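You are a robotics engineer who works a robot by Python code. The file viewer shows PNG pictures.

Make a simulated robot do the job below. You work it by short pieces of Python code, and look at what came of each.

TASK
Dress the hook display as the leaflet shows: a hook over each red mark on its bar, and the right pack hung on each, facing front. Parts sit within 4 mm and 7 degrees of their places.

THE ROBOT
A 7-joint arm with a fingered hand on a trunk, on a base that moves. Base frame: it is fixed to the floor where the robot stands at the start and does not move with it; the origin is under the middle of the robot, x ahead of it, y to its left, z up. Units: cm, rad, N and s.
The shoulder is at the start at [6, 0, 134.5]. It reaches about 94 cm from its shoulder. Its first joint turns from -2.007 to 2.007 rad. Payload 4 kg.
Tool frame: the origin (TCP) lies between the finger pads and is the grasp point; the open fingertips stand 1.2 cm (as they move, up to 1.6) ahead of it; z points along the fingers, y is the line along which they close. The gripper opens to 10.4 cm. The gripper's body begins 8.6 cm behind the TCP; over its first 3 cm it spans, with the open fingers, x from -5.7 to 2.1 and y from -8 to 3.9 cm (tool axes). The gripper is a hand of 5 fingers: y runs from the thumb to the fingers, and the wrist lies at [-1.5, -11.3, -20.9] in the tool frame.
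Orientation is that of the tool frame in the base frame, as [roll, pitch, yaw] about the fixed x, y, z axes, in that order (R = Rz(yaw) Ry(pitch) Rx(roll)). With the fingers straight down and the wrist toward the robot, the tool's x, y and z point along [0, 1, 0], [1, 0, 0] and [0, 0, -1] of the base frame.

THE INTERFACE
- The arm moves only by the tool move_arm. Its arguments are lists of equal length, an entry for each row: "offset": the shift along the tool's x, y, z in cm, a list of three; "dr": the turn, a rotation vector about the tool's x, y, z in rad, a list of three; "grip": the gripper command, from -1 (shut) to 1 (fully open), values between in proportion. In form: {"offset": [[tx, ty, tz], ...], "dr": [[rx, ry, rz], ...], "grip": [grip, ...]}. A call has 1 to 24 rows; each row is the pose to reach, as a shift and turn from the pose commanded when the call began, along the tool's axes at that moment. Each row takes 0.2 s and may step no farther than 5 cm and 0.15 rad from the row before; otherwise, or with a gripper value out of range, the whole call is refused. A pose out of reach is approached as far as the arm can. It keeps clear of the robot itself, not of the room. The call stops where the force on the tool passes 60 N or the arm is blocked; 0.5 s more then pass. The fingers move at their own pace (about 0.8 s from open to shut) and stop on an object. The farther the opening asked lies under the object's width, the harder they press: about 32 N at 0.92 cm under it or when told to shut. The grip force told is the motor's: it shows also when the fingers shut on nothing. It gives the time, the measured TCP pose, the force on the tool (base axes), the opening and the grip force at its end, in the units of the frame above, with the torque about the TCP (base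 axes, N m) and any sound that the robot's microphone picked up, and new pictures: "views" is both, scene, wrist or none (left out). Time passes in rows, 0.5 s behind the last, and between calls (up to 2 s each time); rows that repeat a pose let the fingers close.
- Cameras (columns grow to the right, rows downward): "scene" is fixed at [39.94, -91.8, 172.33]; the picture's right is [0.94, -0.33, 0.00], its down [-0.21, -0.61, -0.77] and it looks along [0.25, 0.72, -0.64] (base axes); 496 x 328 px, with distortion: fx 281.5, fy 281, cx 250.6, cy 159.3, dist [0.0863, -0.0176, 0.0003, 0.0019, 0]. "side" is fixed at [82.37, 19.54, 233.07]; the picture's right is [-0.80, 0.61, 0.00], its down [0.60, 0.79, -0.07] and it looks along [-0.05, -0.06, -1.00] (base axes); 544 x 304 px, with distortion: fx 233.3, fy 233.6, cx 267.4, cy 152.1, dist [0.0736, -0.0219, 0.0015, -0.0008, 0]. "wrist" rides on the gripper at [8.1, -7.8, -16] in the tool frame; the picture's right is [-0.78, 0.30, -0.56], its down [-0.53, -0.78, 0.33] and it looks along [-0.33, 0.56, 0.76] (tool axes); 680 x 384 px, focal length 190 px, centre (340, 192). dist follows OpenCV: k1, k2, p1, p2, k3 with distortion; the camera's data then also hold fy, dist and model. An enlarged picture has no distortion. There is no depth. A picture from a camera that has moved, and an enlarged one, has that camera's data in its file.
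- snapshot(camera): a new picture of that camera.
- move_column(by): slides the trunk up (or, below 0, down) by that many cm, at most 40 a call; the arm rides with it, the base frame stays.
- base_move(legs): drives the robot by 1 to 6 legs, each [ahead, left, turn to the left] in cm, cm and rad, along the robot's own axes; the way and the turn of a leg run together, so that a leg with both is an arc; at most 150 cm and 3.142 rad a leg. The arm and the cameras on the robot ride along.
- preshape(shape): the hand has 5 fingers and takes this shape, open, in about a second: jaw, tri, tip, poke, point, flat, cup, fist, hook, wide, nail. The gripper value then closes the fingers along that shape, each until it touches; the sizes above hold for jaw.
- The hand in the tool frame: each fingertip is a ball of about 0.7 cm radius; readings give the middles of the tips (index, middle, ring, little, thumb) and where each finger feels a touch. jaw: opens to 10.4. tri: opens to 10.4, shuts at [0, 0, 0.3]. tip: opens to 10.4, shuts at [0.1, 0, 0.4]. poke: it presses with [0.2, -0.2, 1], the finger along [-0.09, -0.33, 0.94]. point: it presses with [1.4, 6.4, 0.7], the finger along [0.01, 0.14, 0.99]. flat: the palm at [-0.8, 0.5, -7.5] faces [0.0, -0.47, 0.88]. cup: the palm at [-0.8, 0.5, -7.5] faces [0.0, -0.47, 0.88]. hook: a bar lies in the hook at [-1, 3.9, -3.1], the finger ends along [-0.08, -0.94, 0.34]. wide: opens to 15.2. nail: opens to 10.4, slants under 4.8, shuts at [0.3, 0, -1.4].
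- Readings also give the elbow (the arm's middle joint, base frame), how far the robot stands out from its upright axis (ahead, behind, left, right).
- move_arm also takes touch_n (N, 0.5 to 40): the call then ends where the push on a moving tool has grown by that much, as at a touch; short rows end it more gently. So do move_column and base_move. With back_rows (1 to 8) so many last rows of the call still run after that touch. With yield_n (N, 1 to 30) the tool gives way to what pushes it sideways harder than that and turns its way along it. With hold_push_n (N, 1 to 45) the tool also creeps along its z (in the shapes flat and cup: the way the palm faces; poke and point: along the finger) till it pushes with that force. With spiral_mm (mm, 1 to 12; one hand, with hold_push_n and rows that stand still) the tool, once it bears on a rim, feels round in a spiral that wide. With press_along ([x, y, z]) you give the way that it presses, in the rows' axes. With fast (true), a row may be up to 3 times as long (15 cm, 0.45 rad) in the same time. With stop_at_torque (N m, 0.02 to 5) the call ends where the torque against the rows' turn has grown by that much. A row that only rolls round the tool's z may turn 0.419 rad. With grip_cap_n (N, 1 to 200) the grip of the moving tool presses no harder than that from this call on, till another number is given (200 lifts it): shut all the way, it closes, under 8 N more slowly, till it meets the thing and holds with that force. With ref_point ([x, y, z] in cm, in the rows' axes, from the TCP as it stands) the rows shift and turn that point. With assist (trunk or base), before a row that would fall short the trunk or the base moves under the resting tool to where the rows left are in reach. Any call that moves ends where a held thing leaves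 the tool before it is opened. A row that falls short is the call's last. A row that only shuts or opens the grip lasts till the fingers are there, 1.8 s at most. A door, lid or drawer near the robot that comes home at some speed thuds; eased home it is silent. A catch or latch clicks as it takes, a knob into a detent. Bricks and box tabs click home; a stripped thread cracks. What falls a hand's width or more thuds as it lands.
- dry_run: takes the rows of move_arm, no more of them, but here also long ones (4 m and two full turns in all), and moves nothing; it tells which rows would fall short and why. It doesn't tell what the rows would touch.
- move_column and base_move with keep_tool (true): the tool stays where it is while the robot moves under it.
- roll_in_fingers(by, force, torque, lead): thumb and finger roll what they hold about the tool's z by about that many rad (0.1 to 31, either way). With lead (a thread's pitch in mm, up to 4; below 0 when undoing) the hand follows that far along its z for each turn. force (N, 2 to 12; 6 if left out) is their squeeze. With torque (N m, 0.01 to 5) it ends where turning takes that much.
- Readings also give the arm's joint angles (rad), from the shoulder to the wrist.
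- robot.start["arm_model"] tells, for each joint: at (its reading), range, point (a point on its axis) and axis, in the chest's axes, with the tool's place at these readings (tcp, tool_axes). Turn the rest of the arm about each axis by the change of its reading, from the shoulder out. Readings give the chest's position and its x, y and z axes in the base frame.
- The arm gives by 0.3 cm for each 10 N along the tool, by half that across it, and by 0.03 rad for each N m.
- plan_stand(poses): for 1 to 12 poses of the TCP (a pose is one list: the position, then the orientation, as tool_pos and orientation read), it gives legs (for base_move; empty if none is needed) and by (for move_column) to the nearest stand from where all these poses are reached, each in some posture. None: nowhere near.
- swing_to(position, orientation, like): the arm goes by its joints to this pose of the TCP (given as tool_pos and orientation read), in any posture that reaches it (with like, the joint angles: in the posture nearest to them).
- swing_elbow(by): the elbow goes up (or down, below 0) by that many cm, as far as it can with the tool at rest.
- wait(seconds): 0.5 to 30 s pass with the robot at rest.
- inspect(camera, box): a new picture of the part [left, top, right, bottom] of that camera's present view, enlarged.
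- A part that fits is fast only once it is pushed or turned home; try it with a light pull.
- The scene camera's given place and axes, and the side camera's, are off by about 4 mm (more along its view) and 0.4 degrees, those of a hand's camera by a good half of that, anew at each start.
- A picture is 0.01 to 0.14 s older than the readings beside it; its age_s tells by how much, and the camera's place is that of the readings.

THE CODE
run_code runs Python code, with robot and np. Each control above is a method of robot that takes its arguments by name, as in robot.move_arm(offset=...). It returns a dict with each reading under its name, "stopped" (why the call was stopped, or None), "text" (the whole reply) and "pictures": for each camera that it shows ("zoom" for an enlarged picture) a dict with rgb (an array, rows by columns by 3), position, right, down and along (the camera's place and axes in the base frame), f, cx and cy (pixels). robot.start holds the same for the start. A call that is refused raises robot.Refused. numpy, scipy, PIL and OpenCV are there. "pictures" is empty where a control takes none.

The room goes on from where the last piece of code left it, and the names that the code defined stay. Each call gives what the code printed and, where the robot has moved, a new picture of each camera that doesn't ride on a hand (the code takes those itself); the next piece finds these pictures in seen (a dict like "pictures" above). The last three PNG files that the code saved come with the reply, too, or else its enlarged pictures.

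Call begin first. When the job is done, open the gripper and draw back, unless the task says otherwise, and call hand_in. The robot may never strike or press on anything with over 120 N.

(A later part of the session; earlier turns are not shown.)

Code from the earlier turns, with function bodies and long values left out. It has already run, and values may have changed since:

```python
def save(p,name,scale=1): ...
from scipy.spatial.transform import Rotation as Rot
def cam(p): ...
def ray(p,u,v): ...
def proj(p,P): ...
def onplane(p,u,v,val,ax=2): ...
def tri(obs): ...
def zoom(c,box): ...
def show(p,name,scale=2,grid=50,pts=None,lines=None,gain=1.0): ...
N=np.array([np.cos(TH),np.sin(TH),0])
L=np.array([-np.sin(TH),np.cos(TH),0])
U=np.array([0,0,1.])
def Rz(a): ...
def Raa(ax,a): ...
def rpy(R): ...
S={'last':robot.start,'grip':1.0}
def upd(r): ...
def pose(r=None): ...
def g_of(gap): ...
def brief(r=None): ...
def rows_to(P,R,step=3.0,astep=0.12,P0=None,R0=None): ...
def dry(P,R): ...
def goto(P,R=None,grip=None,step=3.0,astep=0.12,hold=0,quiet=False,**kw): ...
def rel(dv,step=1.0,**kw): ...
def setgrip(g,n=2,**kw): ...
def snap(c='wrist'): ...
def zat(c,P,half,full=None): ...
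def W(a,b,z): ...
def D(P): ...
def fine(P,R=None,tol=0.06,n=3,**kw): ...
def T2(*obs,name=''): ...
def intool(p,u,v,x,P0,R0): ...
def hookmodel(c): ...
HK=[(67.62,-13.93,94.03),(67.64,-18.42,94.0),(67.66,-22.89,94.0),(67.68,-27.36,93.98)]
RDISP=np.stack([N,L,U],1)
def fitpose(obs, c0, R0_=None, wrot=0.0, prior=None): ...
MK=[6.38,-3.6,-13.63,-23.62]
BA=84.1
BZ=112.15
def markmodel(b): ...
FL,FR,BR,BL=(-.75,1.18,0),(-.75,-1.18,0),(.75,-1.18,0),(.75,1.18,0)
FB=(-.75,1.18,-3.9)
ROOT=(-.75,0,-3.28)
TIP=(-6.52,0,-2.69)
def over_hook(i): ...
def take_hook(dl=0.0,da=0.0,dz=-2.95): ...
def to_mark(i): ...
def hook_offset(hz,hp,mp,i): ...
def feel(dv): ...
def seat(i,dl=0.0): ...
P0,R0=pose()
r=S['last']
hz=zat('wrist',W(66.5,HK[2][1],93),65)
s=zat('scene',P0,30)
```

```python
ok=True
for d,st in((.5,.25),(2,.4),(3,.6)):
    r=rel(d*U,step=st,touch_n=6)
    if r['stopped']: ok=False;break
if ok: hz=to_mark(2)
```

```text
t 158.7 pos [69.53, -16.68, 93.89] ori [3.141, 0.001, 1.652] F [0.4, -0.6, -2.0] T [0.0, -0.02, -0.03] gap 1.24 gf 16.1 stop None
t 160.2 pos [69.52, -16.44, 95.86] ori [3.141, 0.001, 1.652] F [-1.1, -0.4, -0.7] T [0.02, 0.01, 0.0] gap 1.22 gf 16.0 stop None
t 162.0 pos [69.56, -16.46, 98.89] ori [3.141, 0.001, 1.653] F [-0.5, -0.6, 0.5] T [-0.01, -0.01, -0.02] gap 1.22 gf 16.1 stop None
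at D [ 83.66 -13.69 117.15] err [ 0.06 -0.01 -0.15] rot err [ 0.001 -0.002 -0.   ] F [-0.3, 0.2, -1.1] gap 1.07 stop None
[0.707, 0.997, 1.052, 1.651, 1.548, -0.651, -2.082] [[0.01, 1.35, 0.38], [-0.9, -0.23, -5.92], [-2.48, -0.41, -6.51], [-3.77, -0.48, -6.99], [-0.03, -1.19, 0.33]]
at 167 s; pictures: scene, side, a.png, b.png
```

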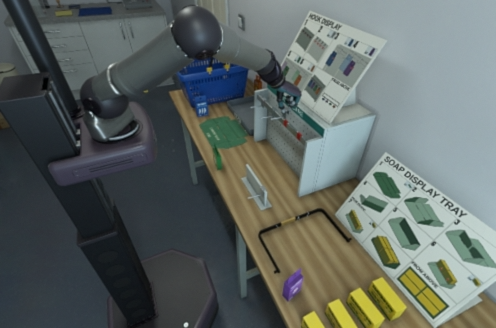

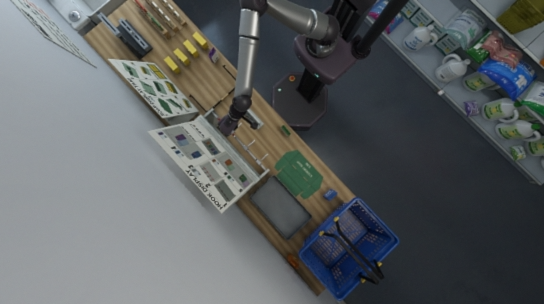

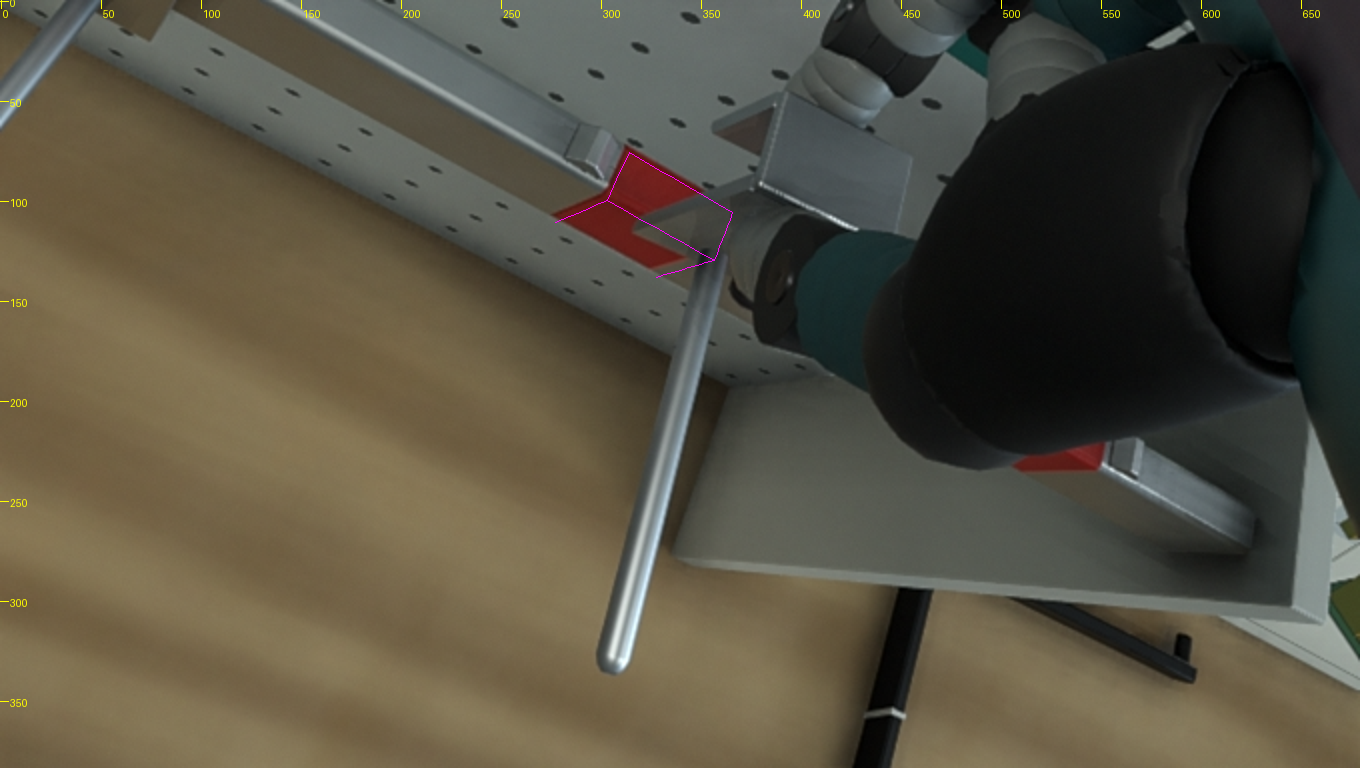

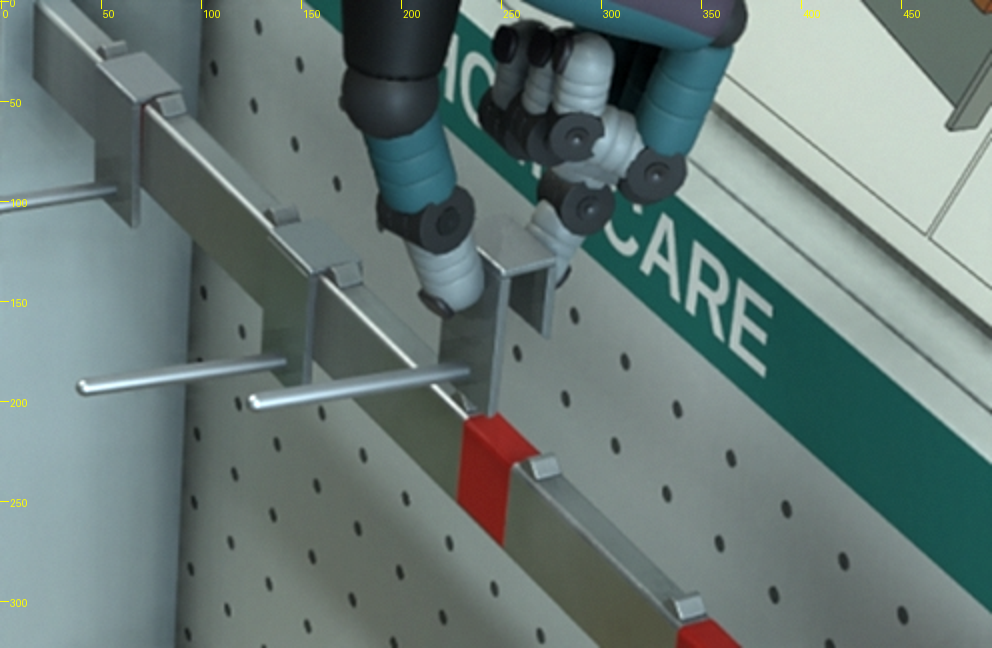

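```python
hp=[(783,92),(913,156),(756,184),(632,233),(712,256),(614,656)]
dv=hook_offset(hz,hp,[(626,144),(606,191),(551,215)],2); print(dv)
P1,R1=pose()
c,R,e=fitpose([(hz,m,*q) for m,q in zip((BL,BR,FL,FB,ROOT,TIP),hp)],P1)
w_=Rot.from_matrix(RDISP.T@R).as_rotvec(); print(w_)
Rn=Rz(-w_[2]+0.01)@R1
goto(P1,Rn,astep=0.03)
P1,R1=pose()
hz=zat('wrist',P1-3*N-2*U,100); show(hz,'a.png',lines=markmodel(MK[2]))
```

```text
hook [ 83.653 -13.682 117.636] tool [ 0.007 -0.008 -0.486] [-0.003  0.015  0.08 ] 1.1637802269456188
mark [[ 84.206 -13.527 112.15 ]
 [ 84.23  -13.545 112.15 ]
 [ 84.168 -13.499 109.85 ]]
[ 0.549  0.159 -5.486]
[-0.003  0.015  0.08 ]
t 168.4 pos [84.57, -6.25, 117.23] ori [-3.139, -0.001, 1.591] F [-0.1, 0.4, -0.5] T [-0.02, 0.01, 0.01] gap 1.07 gf 15.9 stop None
at 168 s; pictures: scene, side, a.png
```

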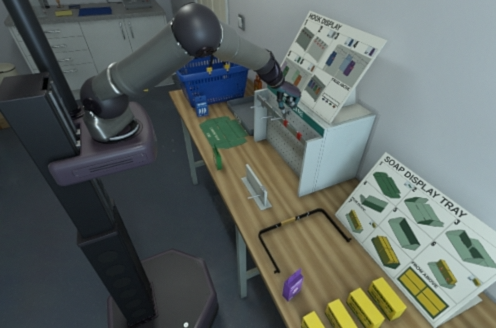

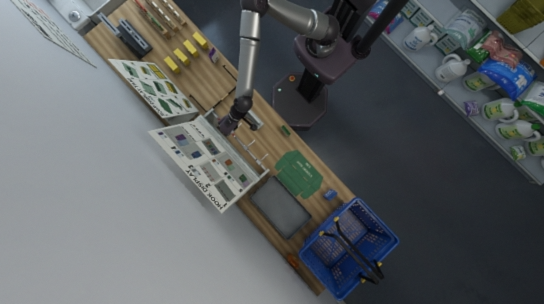

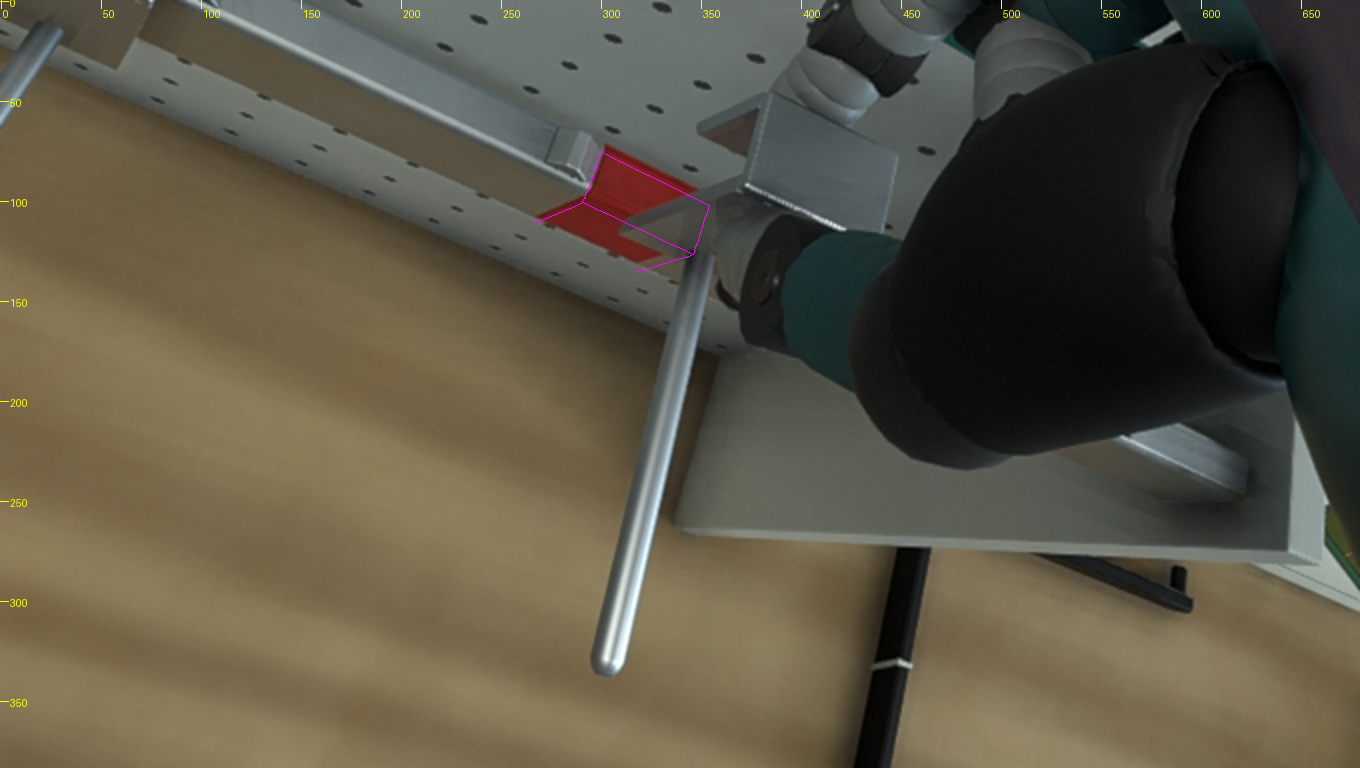

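```python
hp=[(769,92),(899,156),(742,185),(618,234),(700,257),(608,658)]
dv=hook_offset(hz,hp,[(605,144),(587,191),(534,216)],2); print(dv)
dv[1]+=0.04
feel(dv)
```

```text
hook [ 83.673 -13.868 117.671] tool [-0.066  0.007 -0.441] [0.    0.016 0.025] 1.124844036680031
mark [[ 84.275 -13.644 112.15 ]
 [ 84.318 -13.635 112.15 ]
 [ 84.258 -13.612 109.85 ]]
[ 0.611  0.238 -5.521]
t 169.0 pos [84.61, -5.87, 117.13] ori [-3.139, -0.001, 1.591] F [0.1, 0.5, 0.2] T [-0.02, -0.01, -0.01] gap 1.07 gf 16.2 stop None
t 170.6 pos [84.66, -5.86, 114.35] ori [-3.139, -0.001, 1.591] F [-0.1, -0.2, 0.0] T [-0.02, -0.01, -0.06] gap 1.17 gf 16.4 stop None
[ 83.918 -13.502 114.52 ] [-0.05, 0.0, -0.33]
[ 84.077 -13.406 114.4  ] [0.17, -0.03, -0.3]
[ 84.342 -13.36  114.41 ] [0.0, -0.04, -0.41]
[ 84.474 -13.231 114.28 ] [-0.23, 0.03, 0.25]
[ 84.467 -13.311 114.29 ] [-1.84, 0.35, -0.37]
at 175 s; pictures: scene, side, a.png, b.png
```

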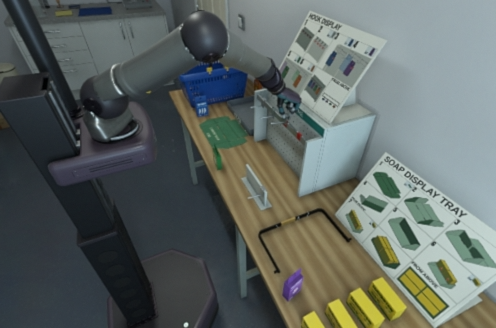

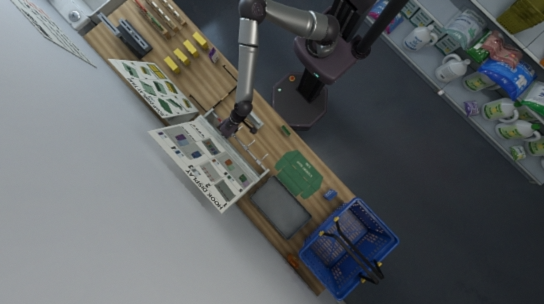

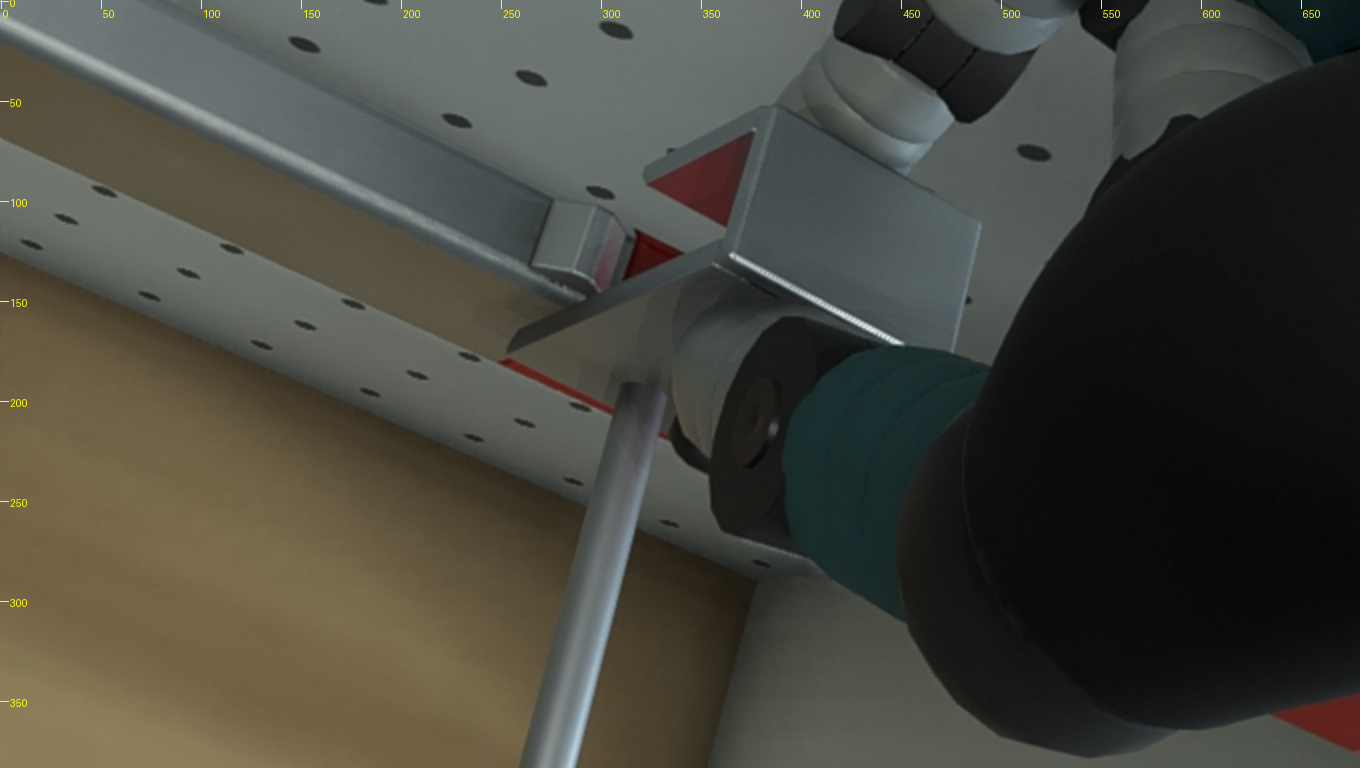

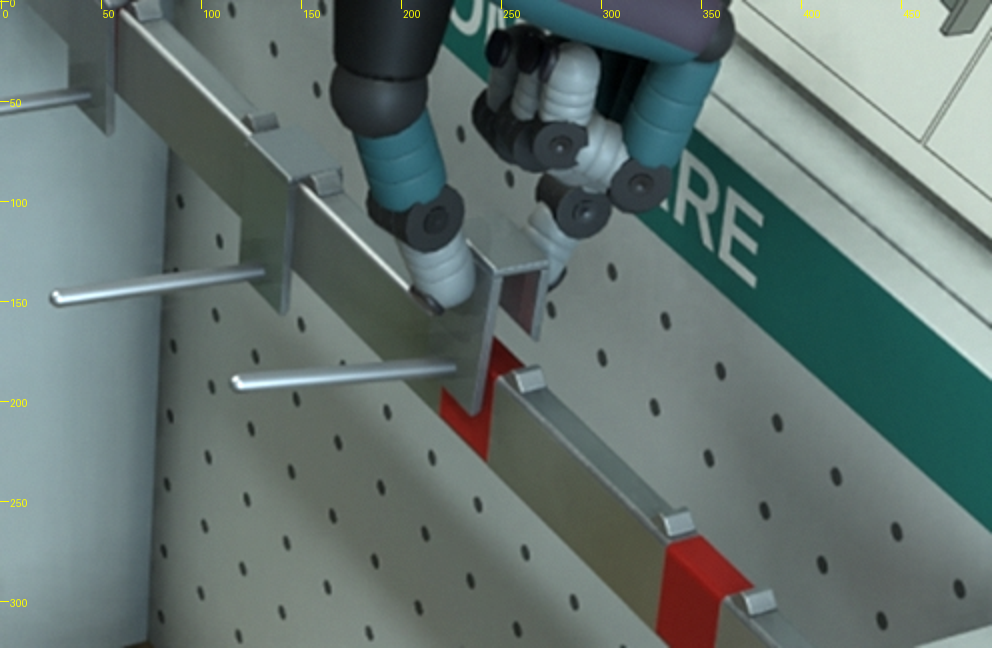

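```python
r=rel(-0.08*N-0.25*L,hold=2)
hz3=zat('wrist',pose()[0]-1*N-2*U,60); show(hz3,'c.png')
if seat(2): hz=over_hook(3)
```

```text
t 175.9 pos [85.23, -5.81, 114.39] ori [-3.138, -0.006, 1.591] F [-1.8, 0.0, 0.9] T [-0.01, 0.04, -0.01] gap 1.17 gf 16.0 stop None
t 176.7 pos [85.05, -5.88, 114.3] ori [-3.139, -0.003, 1.593] F [0.6, -0.2, -0.6] T [-0.02, -0.03, -0.01] gap 1.17 gf 16.2 stop None
[ 84.328 -13.63  114.06 ] [ 0.154  0.147 -0.38 ]
[ 84.279 -13.505 113.6  ] [ 0.541 -0.009  0.15 ]
[ 84.264 -13.674 113.08 ] [ 1.032 -0.023  0.33 ]
[ 84.296 -13.767 112.76 ] [ 1.446 -0.11   0.31 ]
[ 84.241 -13.592 112.42 ] [ 2.054 -0.275  0.02 ]
[ 84.281 -13.595 112.07 ] [ 0.712 -0.124  0.59 ]
[ 84.272 -13.585 111.75 ] [0.833 0.106 0.84 ]
t 186.4 pos [85.16, -6.0, 111.74] ori [-3.14, -0.004, 1.595] F [0.9, 0.8, 2.2] T [0.0, -0.03, 0.06] gap 1.2 gf 15.5 stop stopped in row 3: the force on the tool changed by as much as was asked; the commanded pose now lies on the row's line, as far along as the tool got
[ 84.28  -13.605 111.74 ] [0.968 0.716 2.2  ]
t 187.1 pos [85.13, -6.01, 111.76] ori [-3.139, -0.003, 1.589] F [2.2, 0.7, -0.4] T [0.03, -0.02, 0.03] gap 1.2 gf 15.8 stop None
t 188.8 pos [85.07, -6.11, 111.78] ori [-3.139, -0.003, 1.589] F [-0.7, -0.2, 0.3] T [0.01, -0.02, -0.02] gap 2.82 gf 0.0 stop None
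t 190.5 pos [84.99, -5.87, 114.9] ori [-3.139, -0.003, 1.589] F [0.6, -0.1, 0.6] T [0.0, 0.0, 0.02] gap 2.82 gf 0.0 stop None
t 191.6 pos [83.02, -6.18, 117.78] ori [-3.139, -0.003, 1.589] F [-0.8, -0.2, 0.2] T [-0.02, 0.0, -0.01] gap 2.82 gf 0.1 stop None
at D [ 67.738 -27.399  96.47 ] err [ 0.008 -0.039 -0.03 ] rot err [-0.004 -0.004  0.003] F [0.0, 0.1, -0.1] gap 3.14 stop None
at 199 s; pictures: scene, side, c.png, a.png, b.png
```

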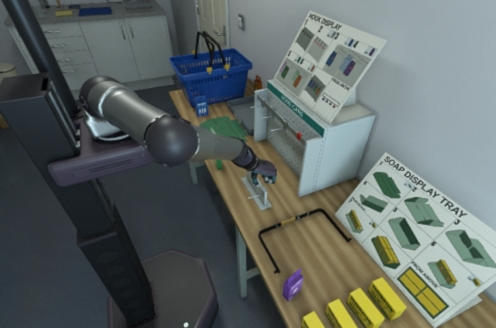

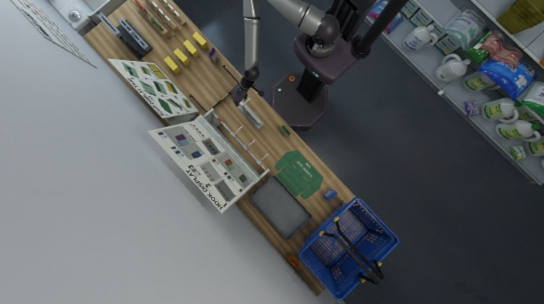

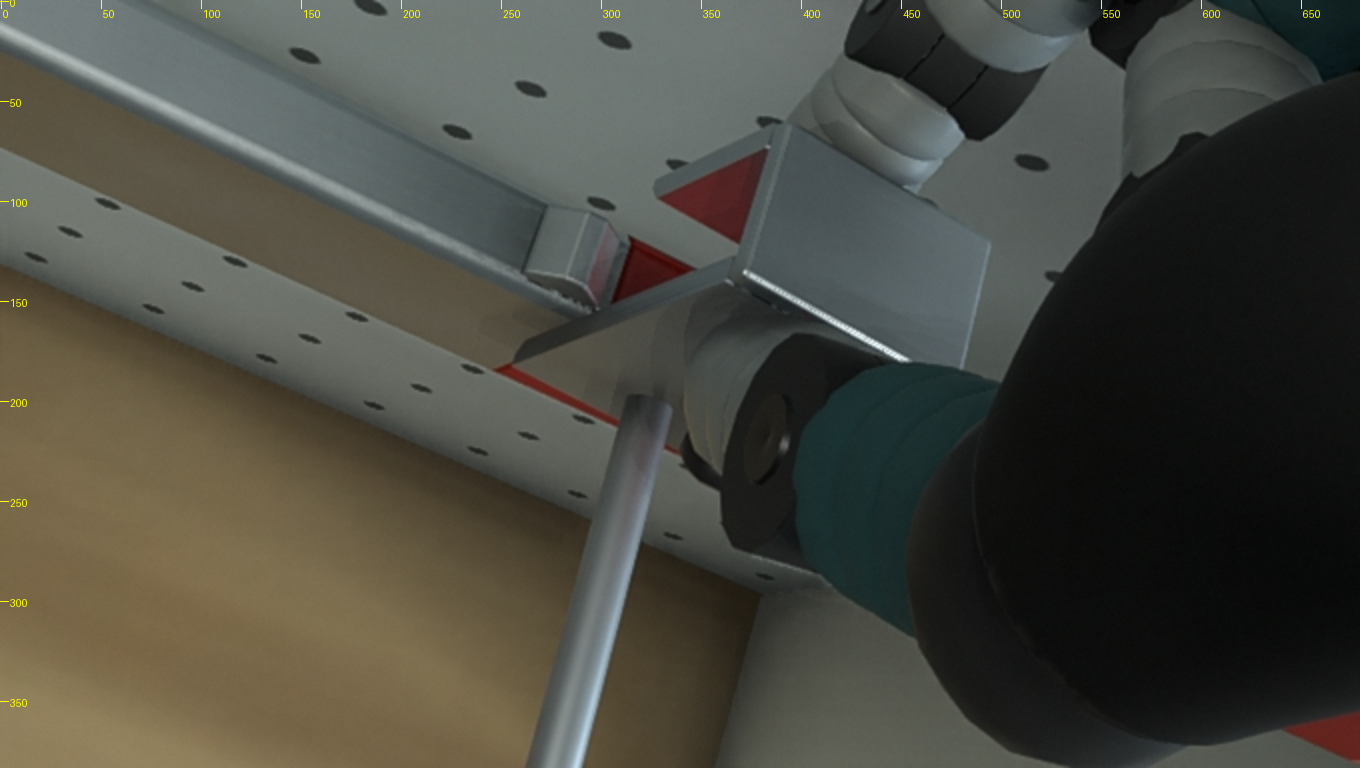

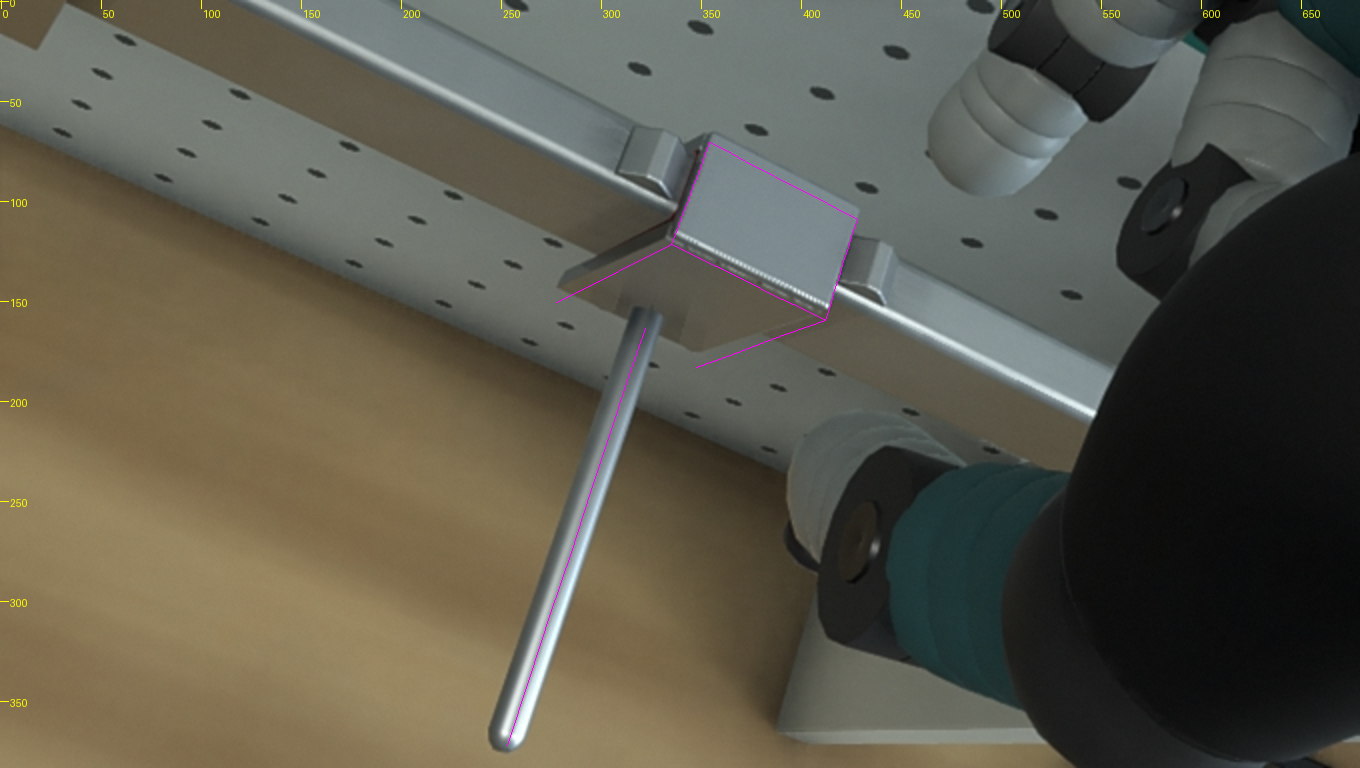

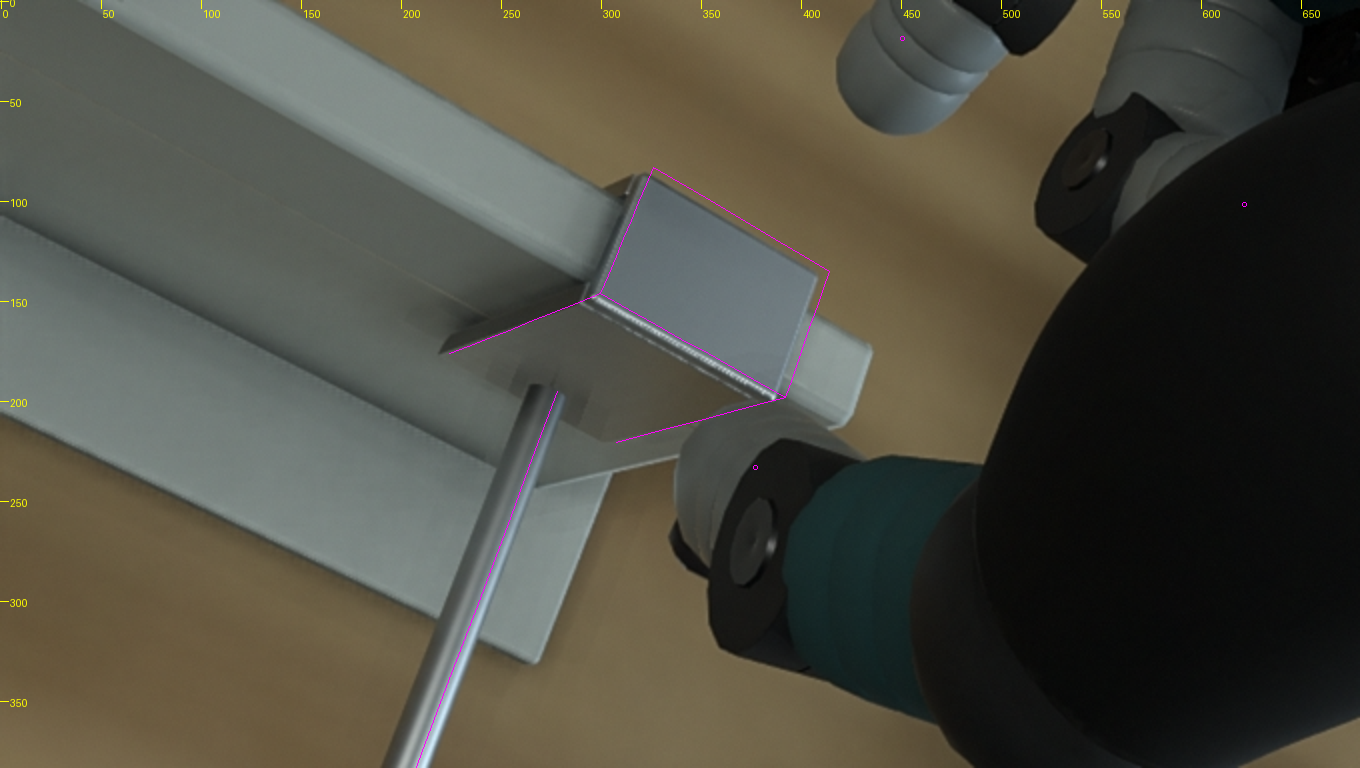

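```python
def take_hook(dl=0.0,da=0.0,dz=-2.95):
    r=rel(dl*L+da*N+dz*U,step=0.7,touch_n=4)
    if r['stopped']: return False
    r=setgrip(g_of(2.0))
    r=setgrip(-1,n=4,grip_cap_n=16); print(r['fingertips'],r.get('touch'),r.get('mean force'))
    if not 1.1<r['finger_gap']<1.9: return False
    for d,st in((.5,.25),(2,.4),(3,.6)):
        r=rel(d*U,step=st,touch_n=6)
        if r['stopped']: return False
    return True
if take_hook(dl=0.08,da=0.0,dz=-3.1): hz=to_mark(3)
```

```text
t 200.9 pos [69.91, -21.1, 93.48] ori [3.138, 0.004, 1.657] F [0.3, 0.8, -0.7] T [0.0, 0.02, 0.0] gap 3.14 gf 0.0 stop None
t 202.4 pos [69.89, -21.09, 93.44] ori [3.138, 0.004, 1.657] F [0.2, 0.1, 0.0] T [0.01, -0.01, -0.04] gap 2.08 gf 0.0 stop None
t 204.4 pos [69.96, -21.05, 93.44] ori [3.136, 0.004, 1.657] F [3.0, 0.2, 0.5] T [-0.01, -0.05, 0.0] gap 0.83 gf 15.8 stop None
[[0.07, 1.19, 0.51], [-0.74, -0.32, -5.79], [-2.6, -0.64, -6.37], [-3.63, -0.57, -6.98], [-0.01, -1.22, 0.32]] [[0.13, 0.8, 0.52], None, None, None, [-0.04, -0.73, 0.32]] [1.72, 0.17, 0.12]
at 204 s; pictures: scene, side
```

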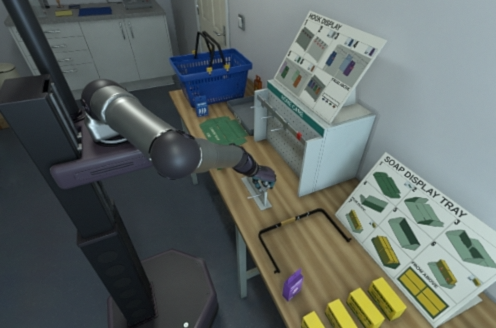

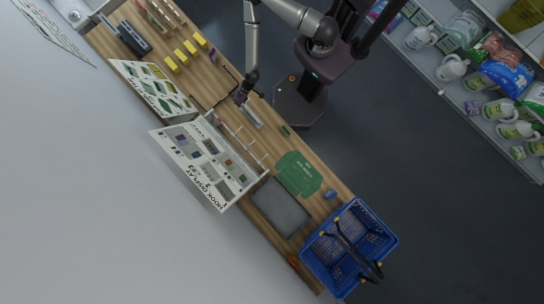

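```python
hz=zat('wrist',W(66.5,HK[3][1],93),65); show(hz,'c.png',lines=hookmodel(HK[3]))
ok=True
for d,st in ((.5,.25),(2,.4),(3,.6)):
    r=rel(d*U,step=st,touch_n=6)
    if r['stopped']: ok=False;break
print(r.get('touch'))
if ok and r['touch'][0] is not None: hz=to_mark(3)
```

```text
t 205.3 pos [69.96, -21.19, 93.94] ori [3.136, 0.004, 1.657] F [4.4, 0.6, -2.1] T [0.0, -0.03, -0.03] gap 0.82 gf 15.8 stop None
t 206.8 pos [70.02, -21.2, 95.88] ori [3.138, 0.004, 1.657] F [-0.1, 0.0, 0.0] T [-0.01, 0.01, -0.01] gap 0.82 gf 15.8 stop None
t 208.6 pos [69.97, -21.23, 98.87] ori [3.138, 0.004, 1.657] F [-0.2, -1.1, 0.4] T [0.0, -0.02, 0.02] gap 0.82 gf 16.0 stop None
[[0.05, 0.79, 0.4], None, None, None, [0.01, -0.77, 0.36]]
at D [ 83.548 -23.751 117.25 ] err [-0.052 -0.081 -0.05 ] rot err [ 0.002 -0.002 -0.006] F [0.4, 0.1, -0.7] gap 0.82 stop None
[0.881, 0.958, 1.009, 1.611, 1.789, -0.527, -2.438] [[0.07, 1.19, 0.51], [-0.84, -0.13, -5.9], [-2.44, -0.36, -6.49], [-3.63, -0.57, -6.98], [0.16, -1.3, 0.28]]
at 213 s; pictures: scene, side, c.png, a.png, b.png
```

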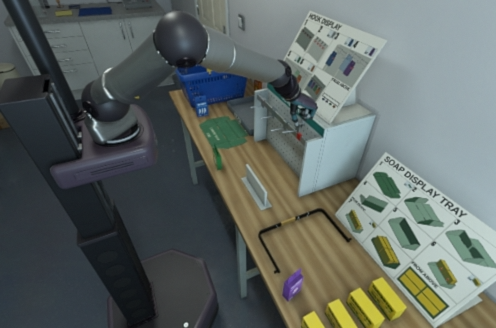

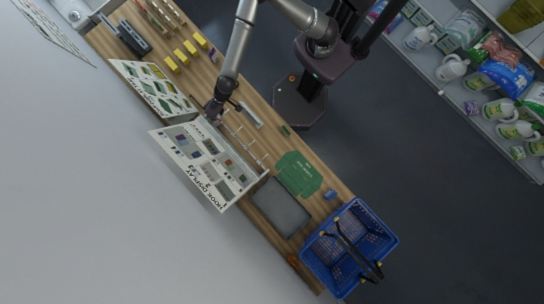

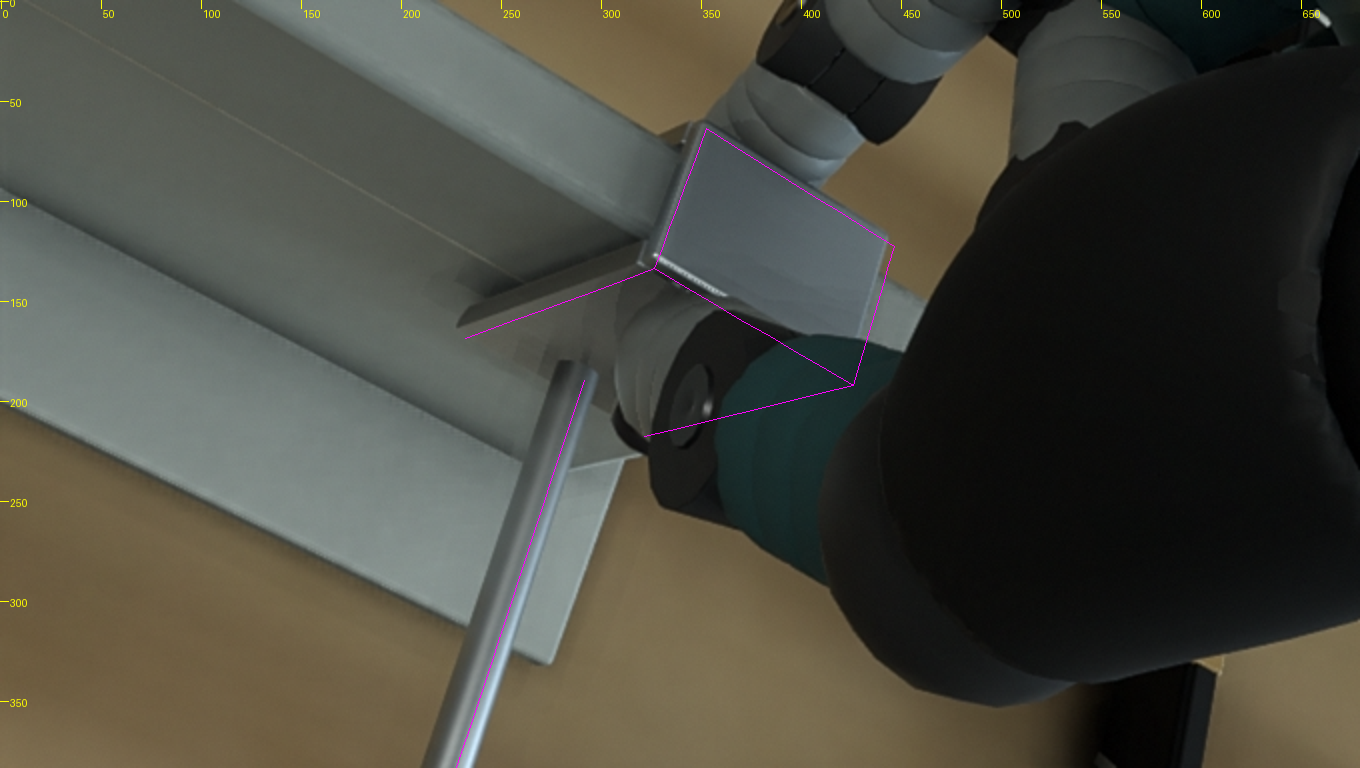

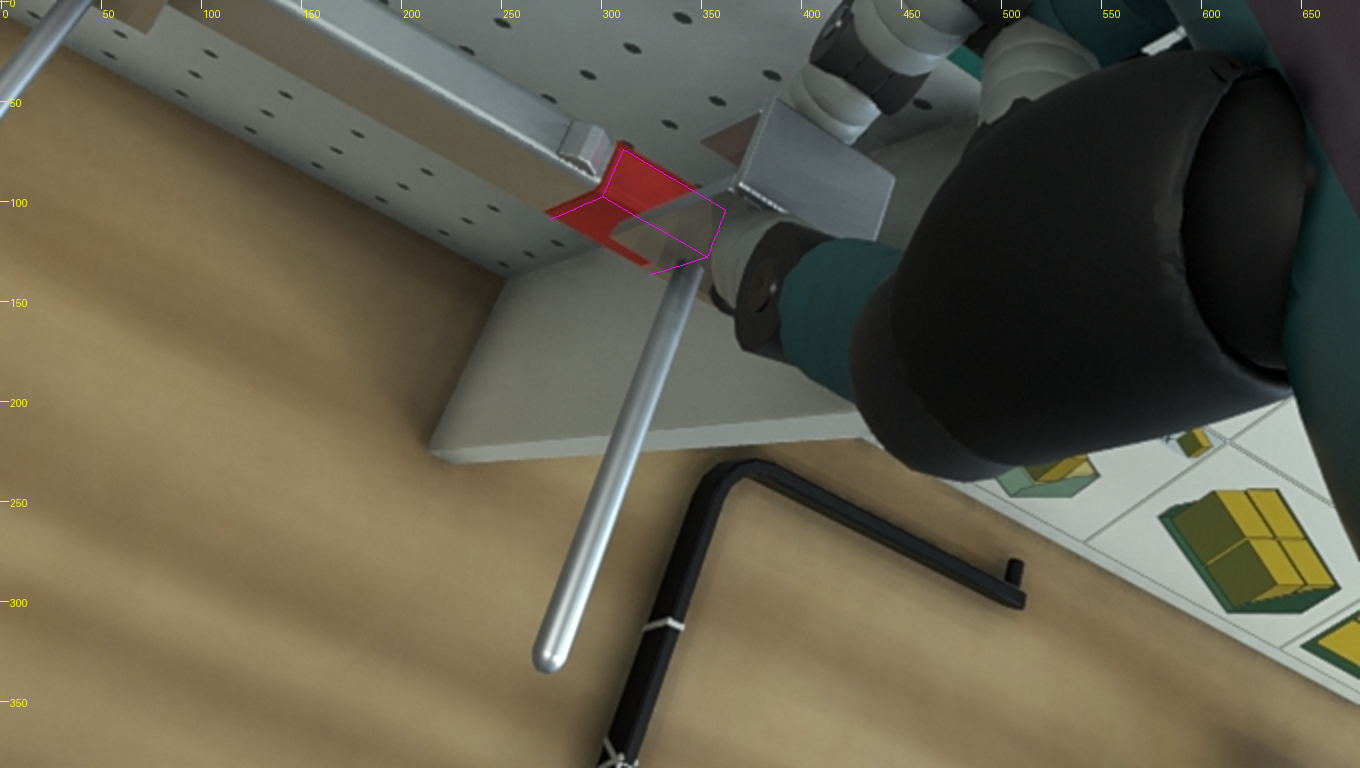

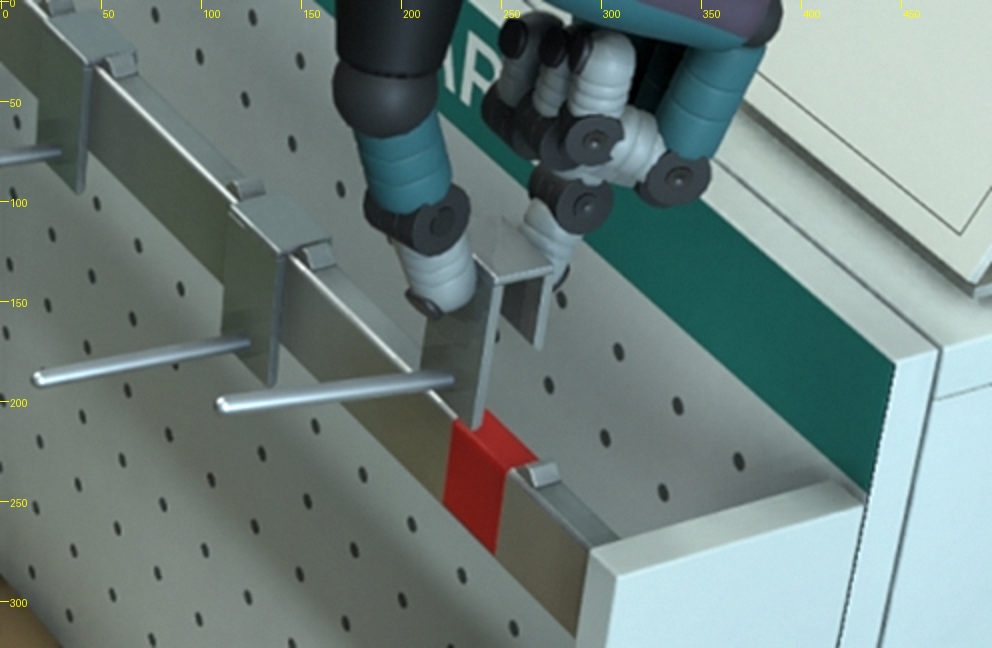

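```python
hp=[(775,98),(897,177),(735,187),(609,237),(689,265),(549,655)]
dv=hook_offset(hz,hp,[(620,141),(599,187),(544,212)],3); print(dv)
feel(dv)
```

```text
hook [ 83.269 -23.562 117.746] tool [ 0.189 -0.278 -0.496] [ 0.011  0.019 -0.017] 1.1547367154706762
mark [[ 84.206 -23.504 112.15 ]
 [ 84.223 -23.504 112.15 ]
 [ 84.155 -23.454 109.85 ]]
[ 0.925  0.075 -5.596]
t 213.3 pos [85.58, -15.92, 117.26] ori [-3.14, 0.001, 1.667] F [0.4, 0.3, -1.9] T [-0.02, -0.01, -0.04] gap 0.82 gf 16.5 stop None
t 215.0 pos [85.62, -15.95, 114.5] ori [-3.14, 0.001, 1.667] F [0.2, -0.6, -0.6] T [0.02, 0.02, 0.02] gap 0.86 gf 16.2 stop None
[ 84.077 -23.567 114.54 ] [-0.09, -0.17, -0.39]
[ 84.203 -23.508 114.51 ] [-0.13, -0.09, -0.23]
[ 84.481 -23.423 114.58 ] [0.04, -0.1, -0.04]
[ 84.493 -23.625 114.54 ] [-1.04, 0.18, -0.35]
at 219 s; pictures: scene, side, a.png, b.png
```

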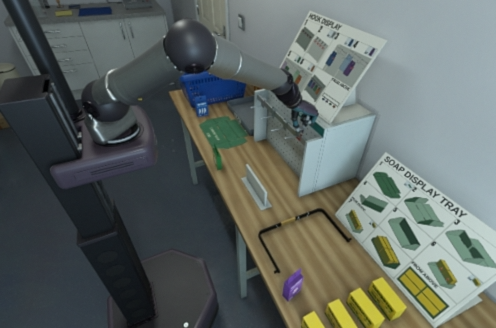

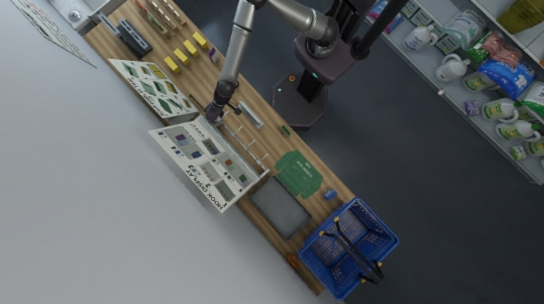

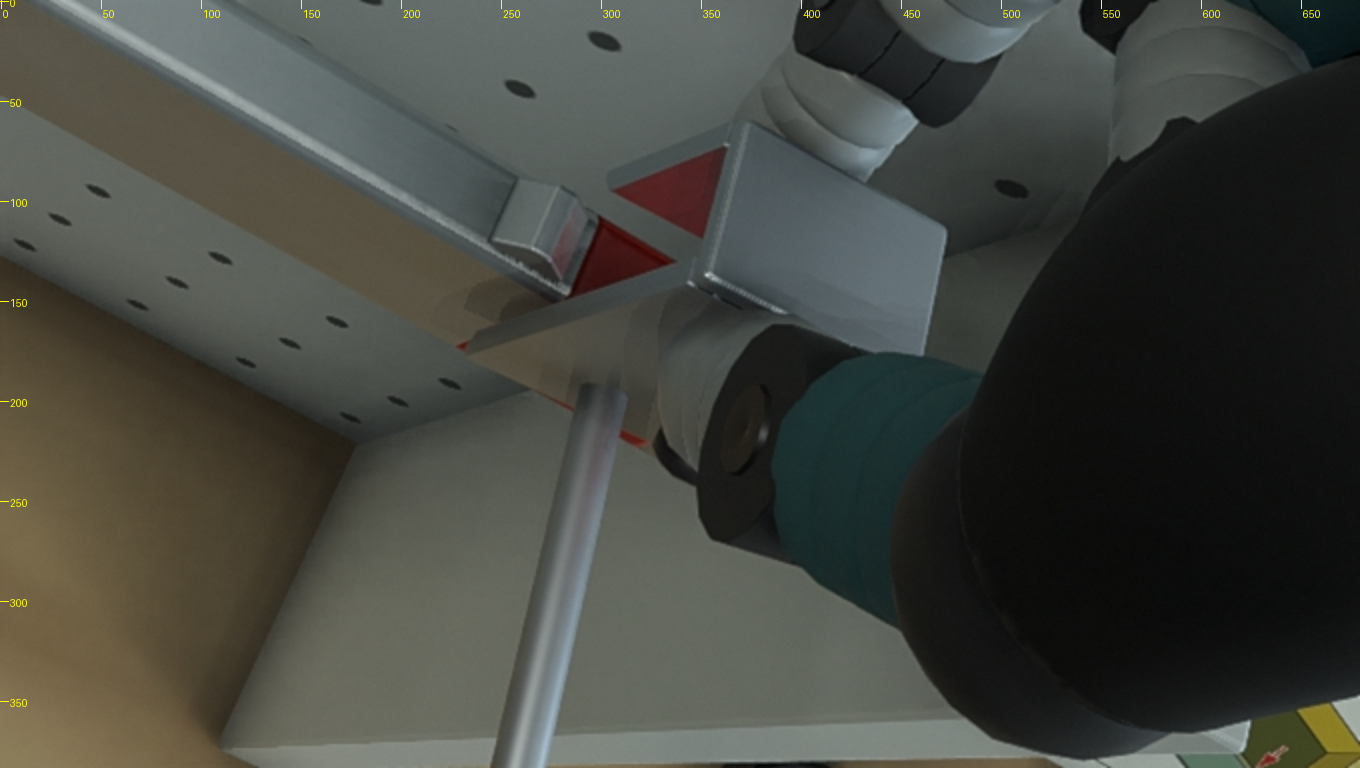

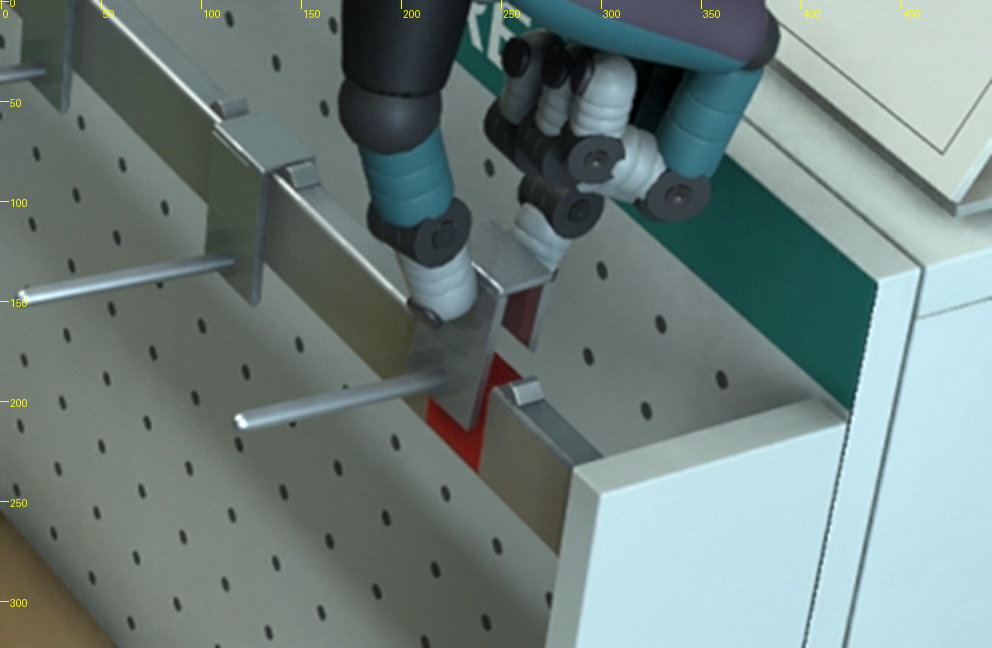

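```python
r=rel(-0.35*N,hold=2); print(r['fingertips'],r['touch'])
P1,R1=pose()
hz=zat('wrist',P1-3*N-2*U,100); show(hz,'a.png',lines=markmodel(MK[3]))
s=zat('scene',P1-2*U,30); show(s,'b.png',gain=1.3)
```

```text
t 219.6 pos [85.81, -15.85, 114.5] ori [-3.14, 0.001, 1.667] F [0.1, 0.5, -0.5] T [-0.03, 0.02, 0.03] gap 0.84 gf 16.0 stop None
[[0.41, 1.15, 0.49], [-0.84, -0.13, -5.9], [-2.44, -0.36, -6.49], [-3.63, -0.57, -6.98], [0.22, -1.26, 0.28]] [[0.38, 0.79, 0.42], None, None, None, [0.27, -0.8, 0.27]]
at 220 s; pictures: scene, side, a.png, b.png
```

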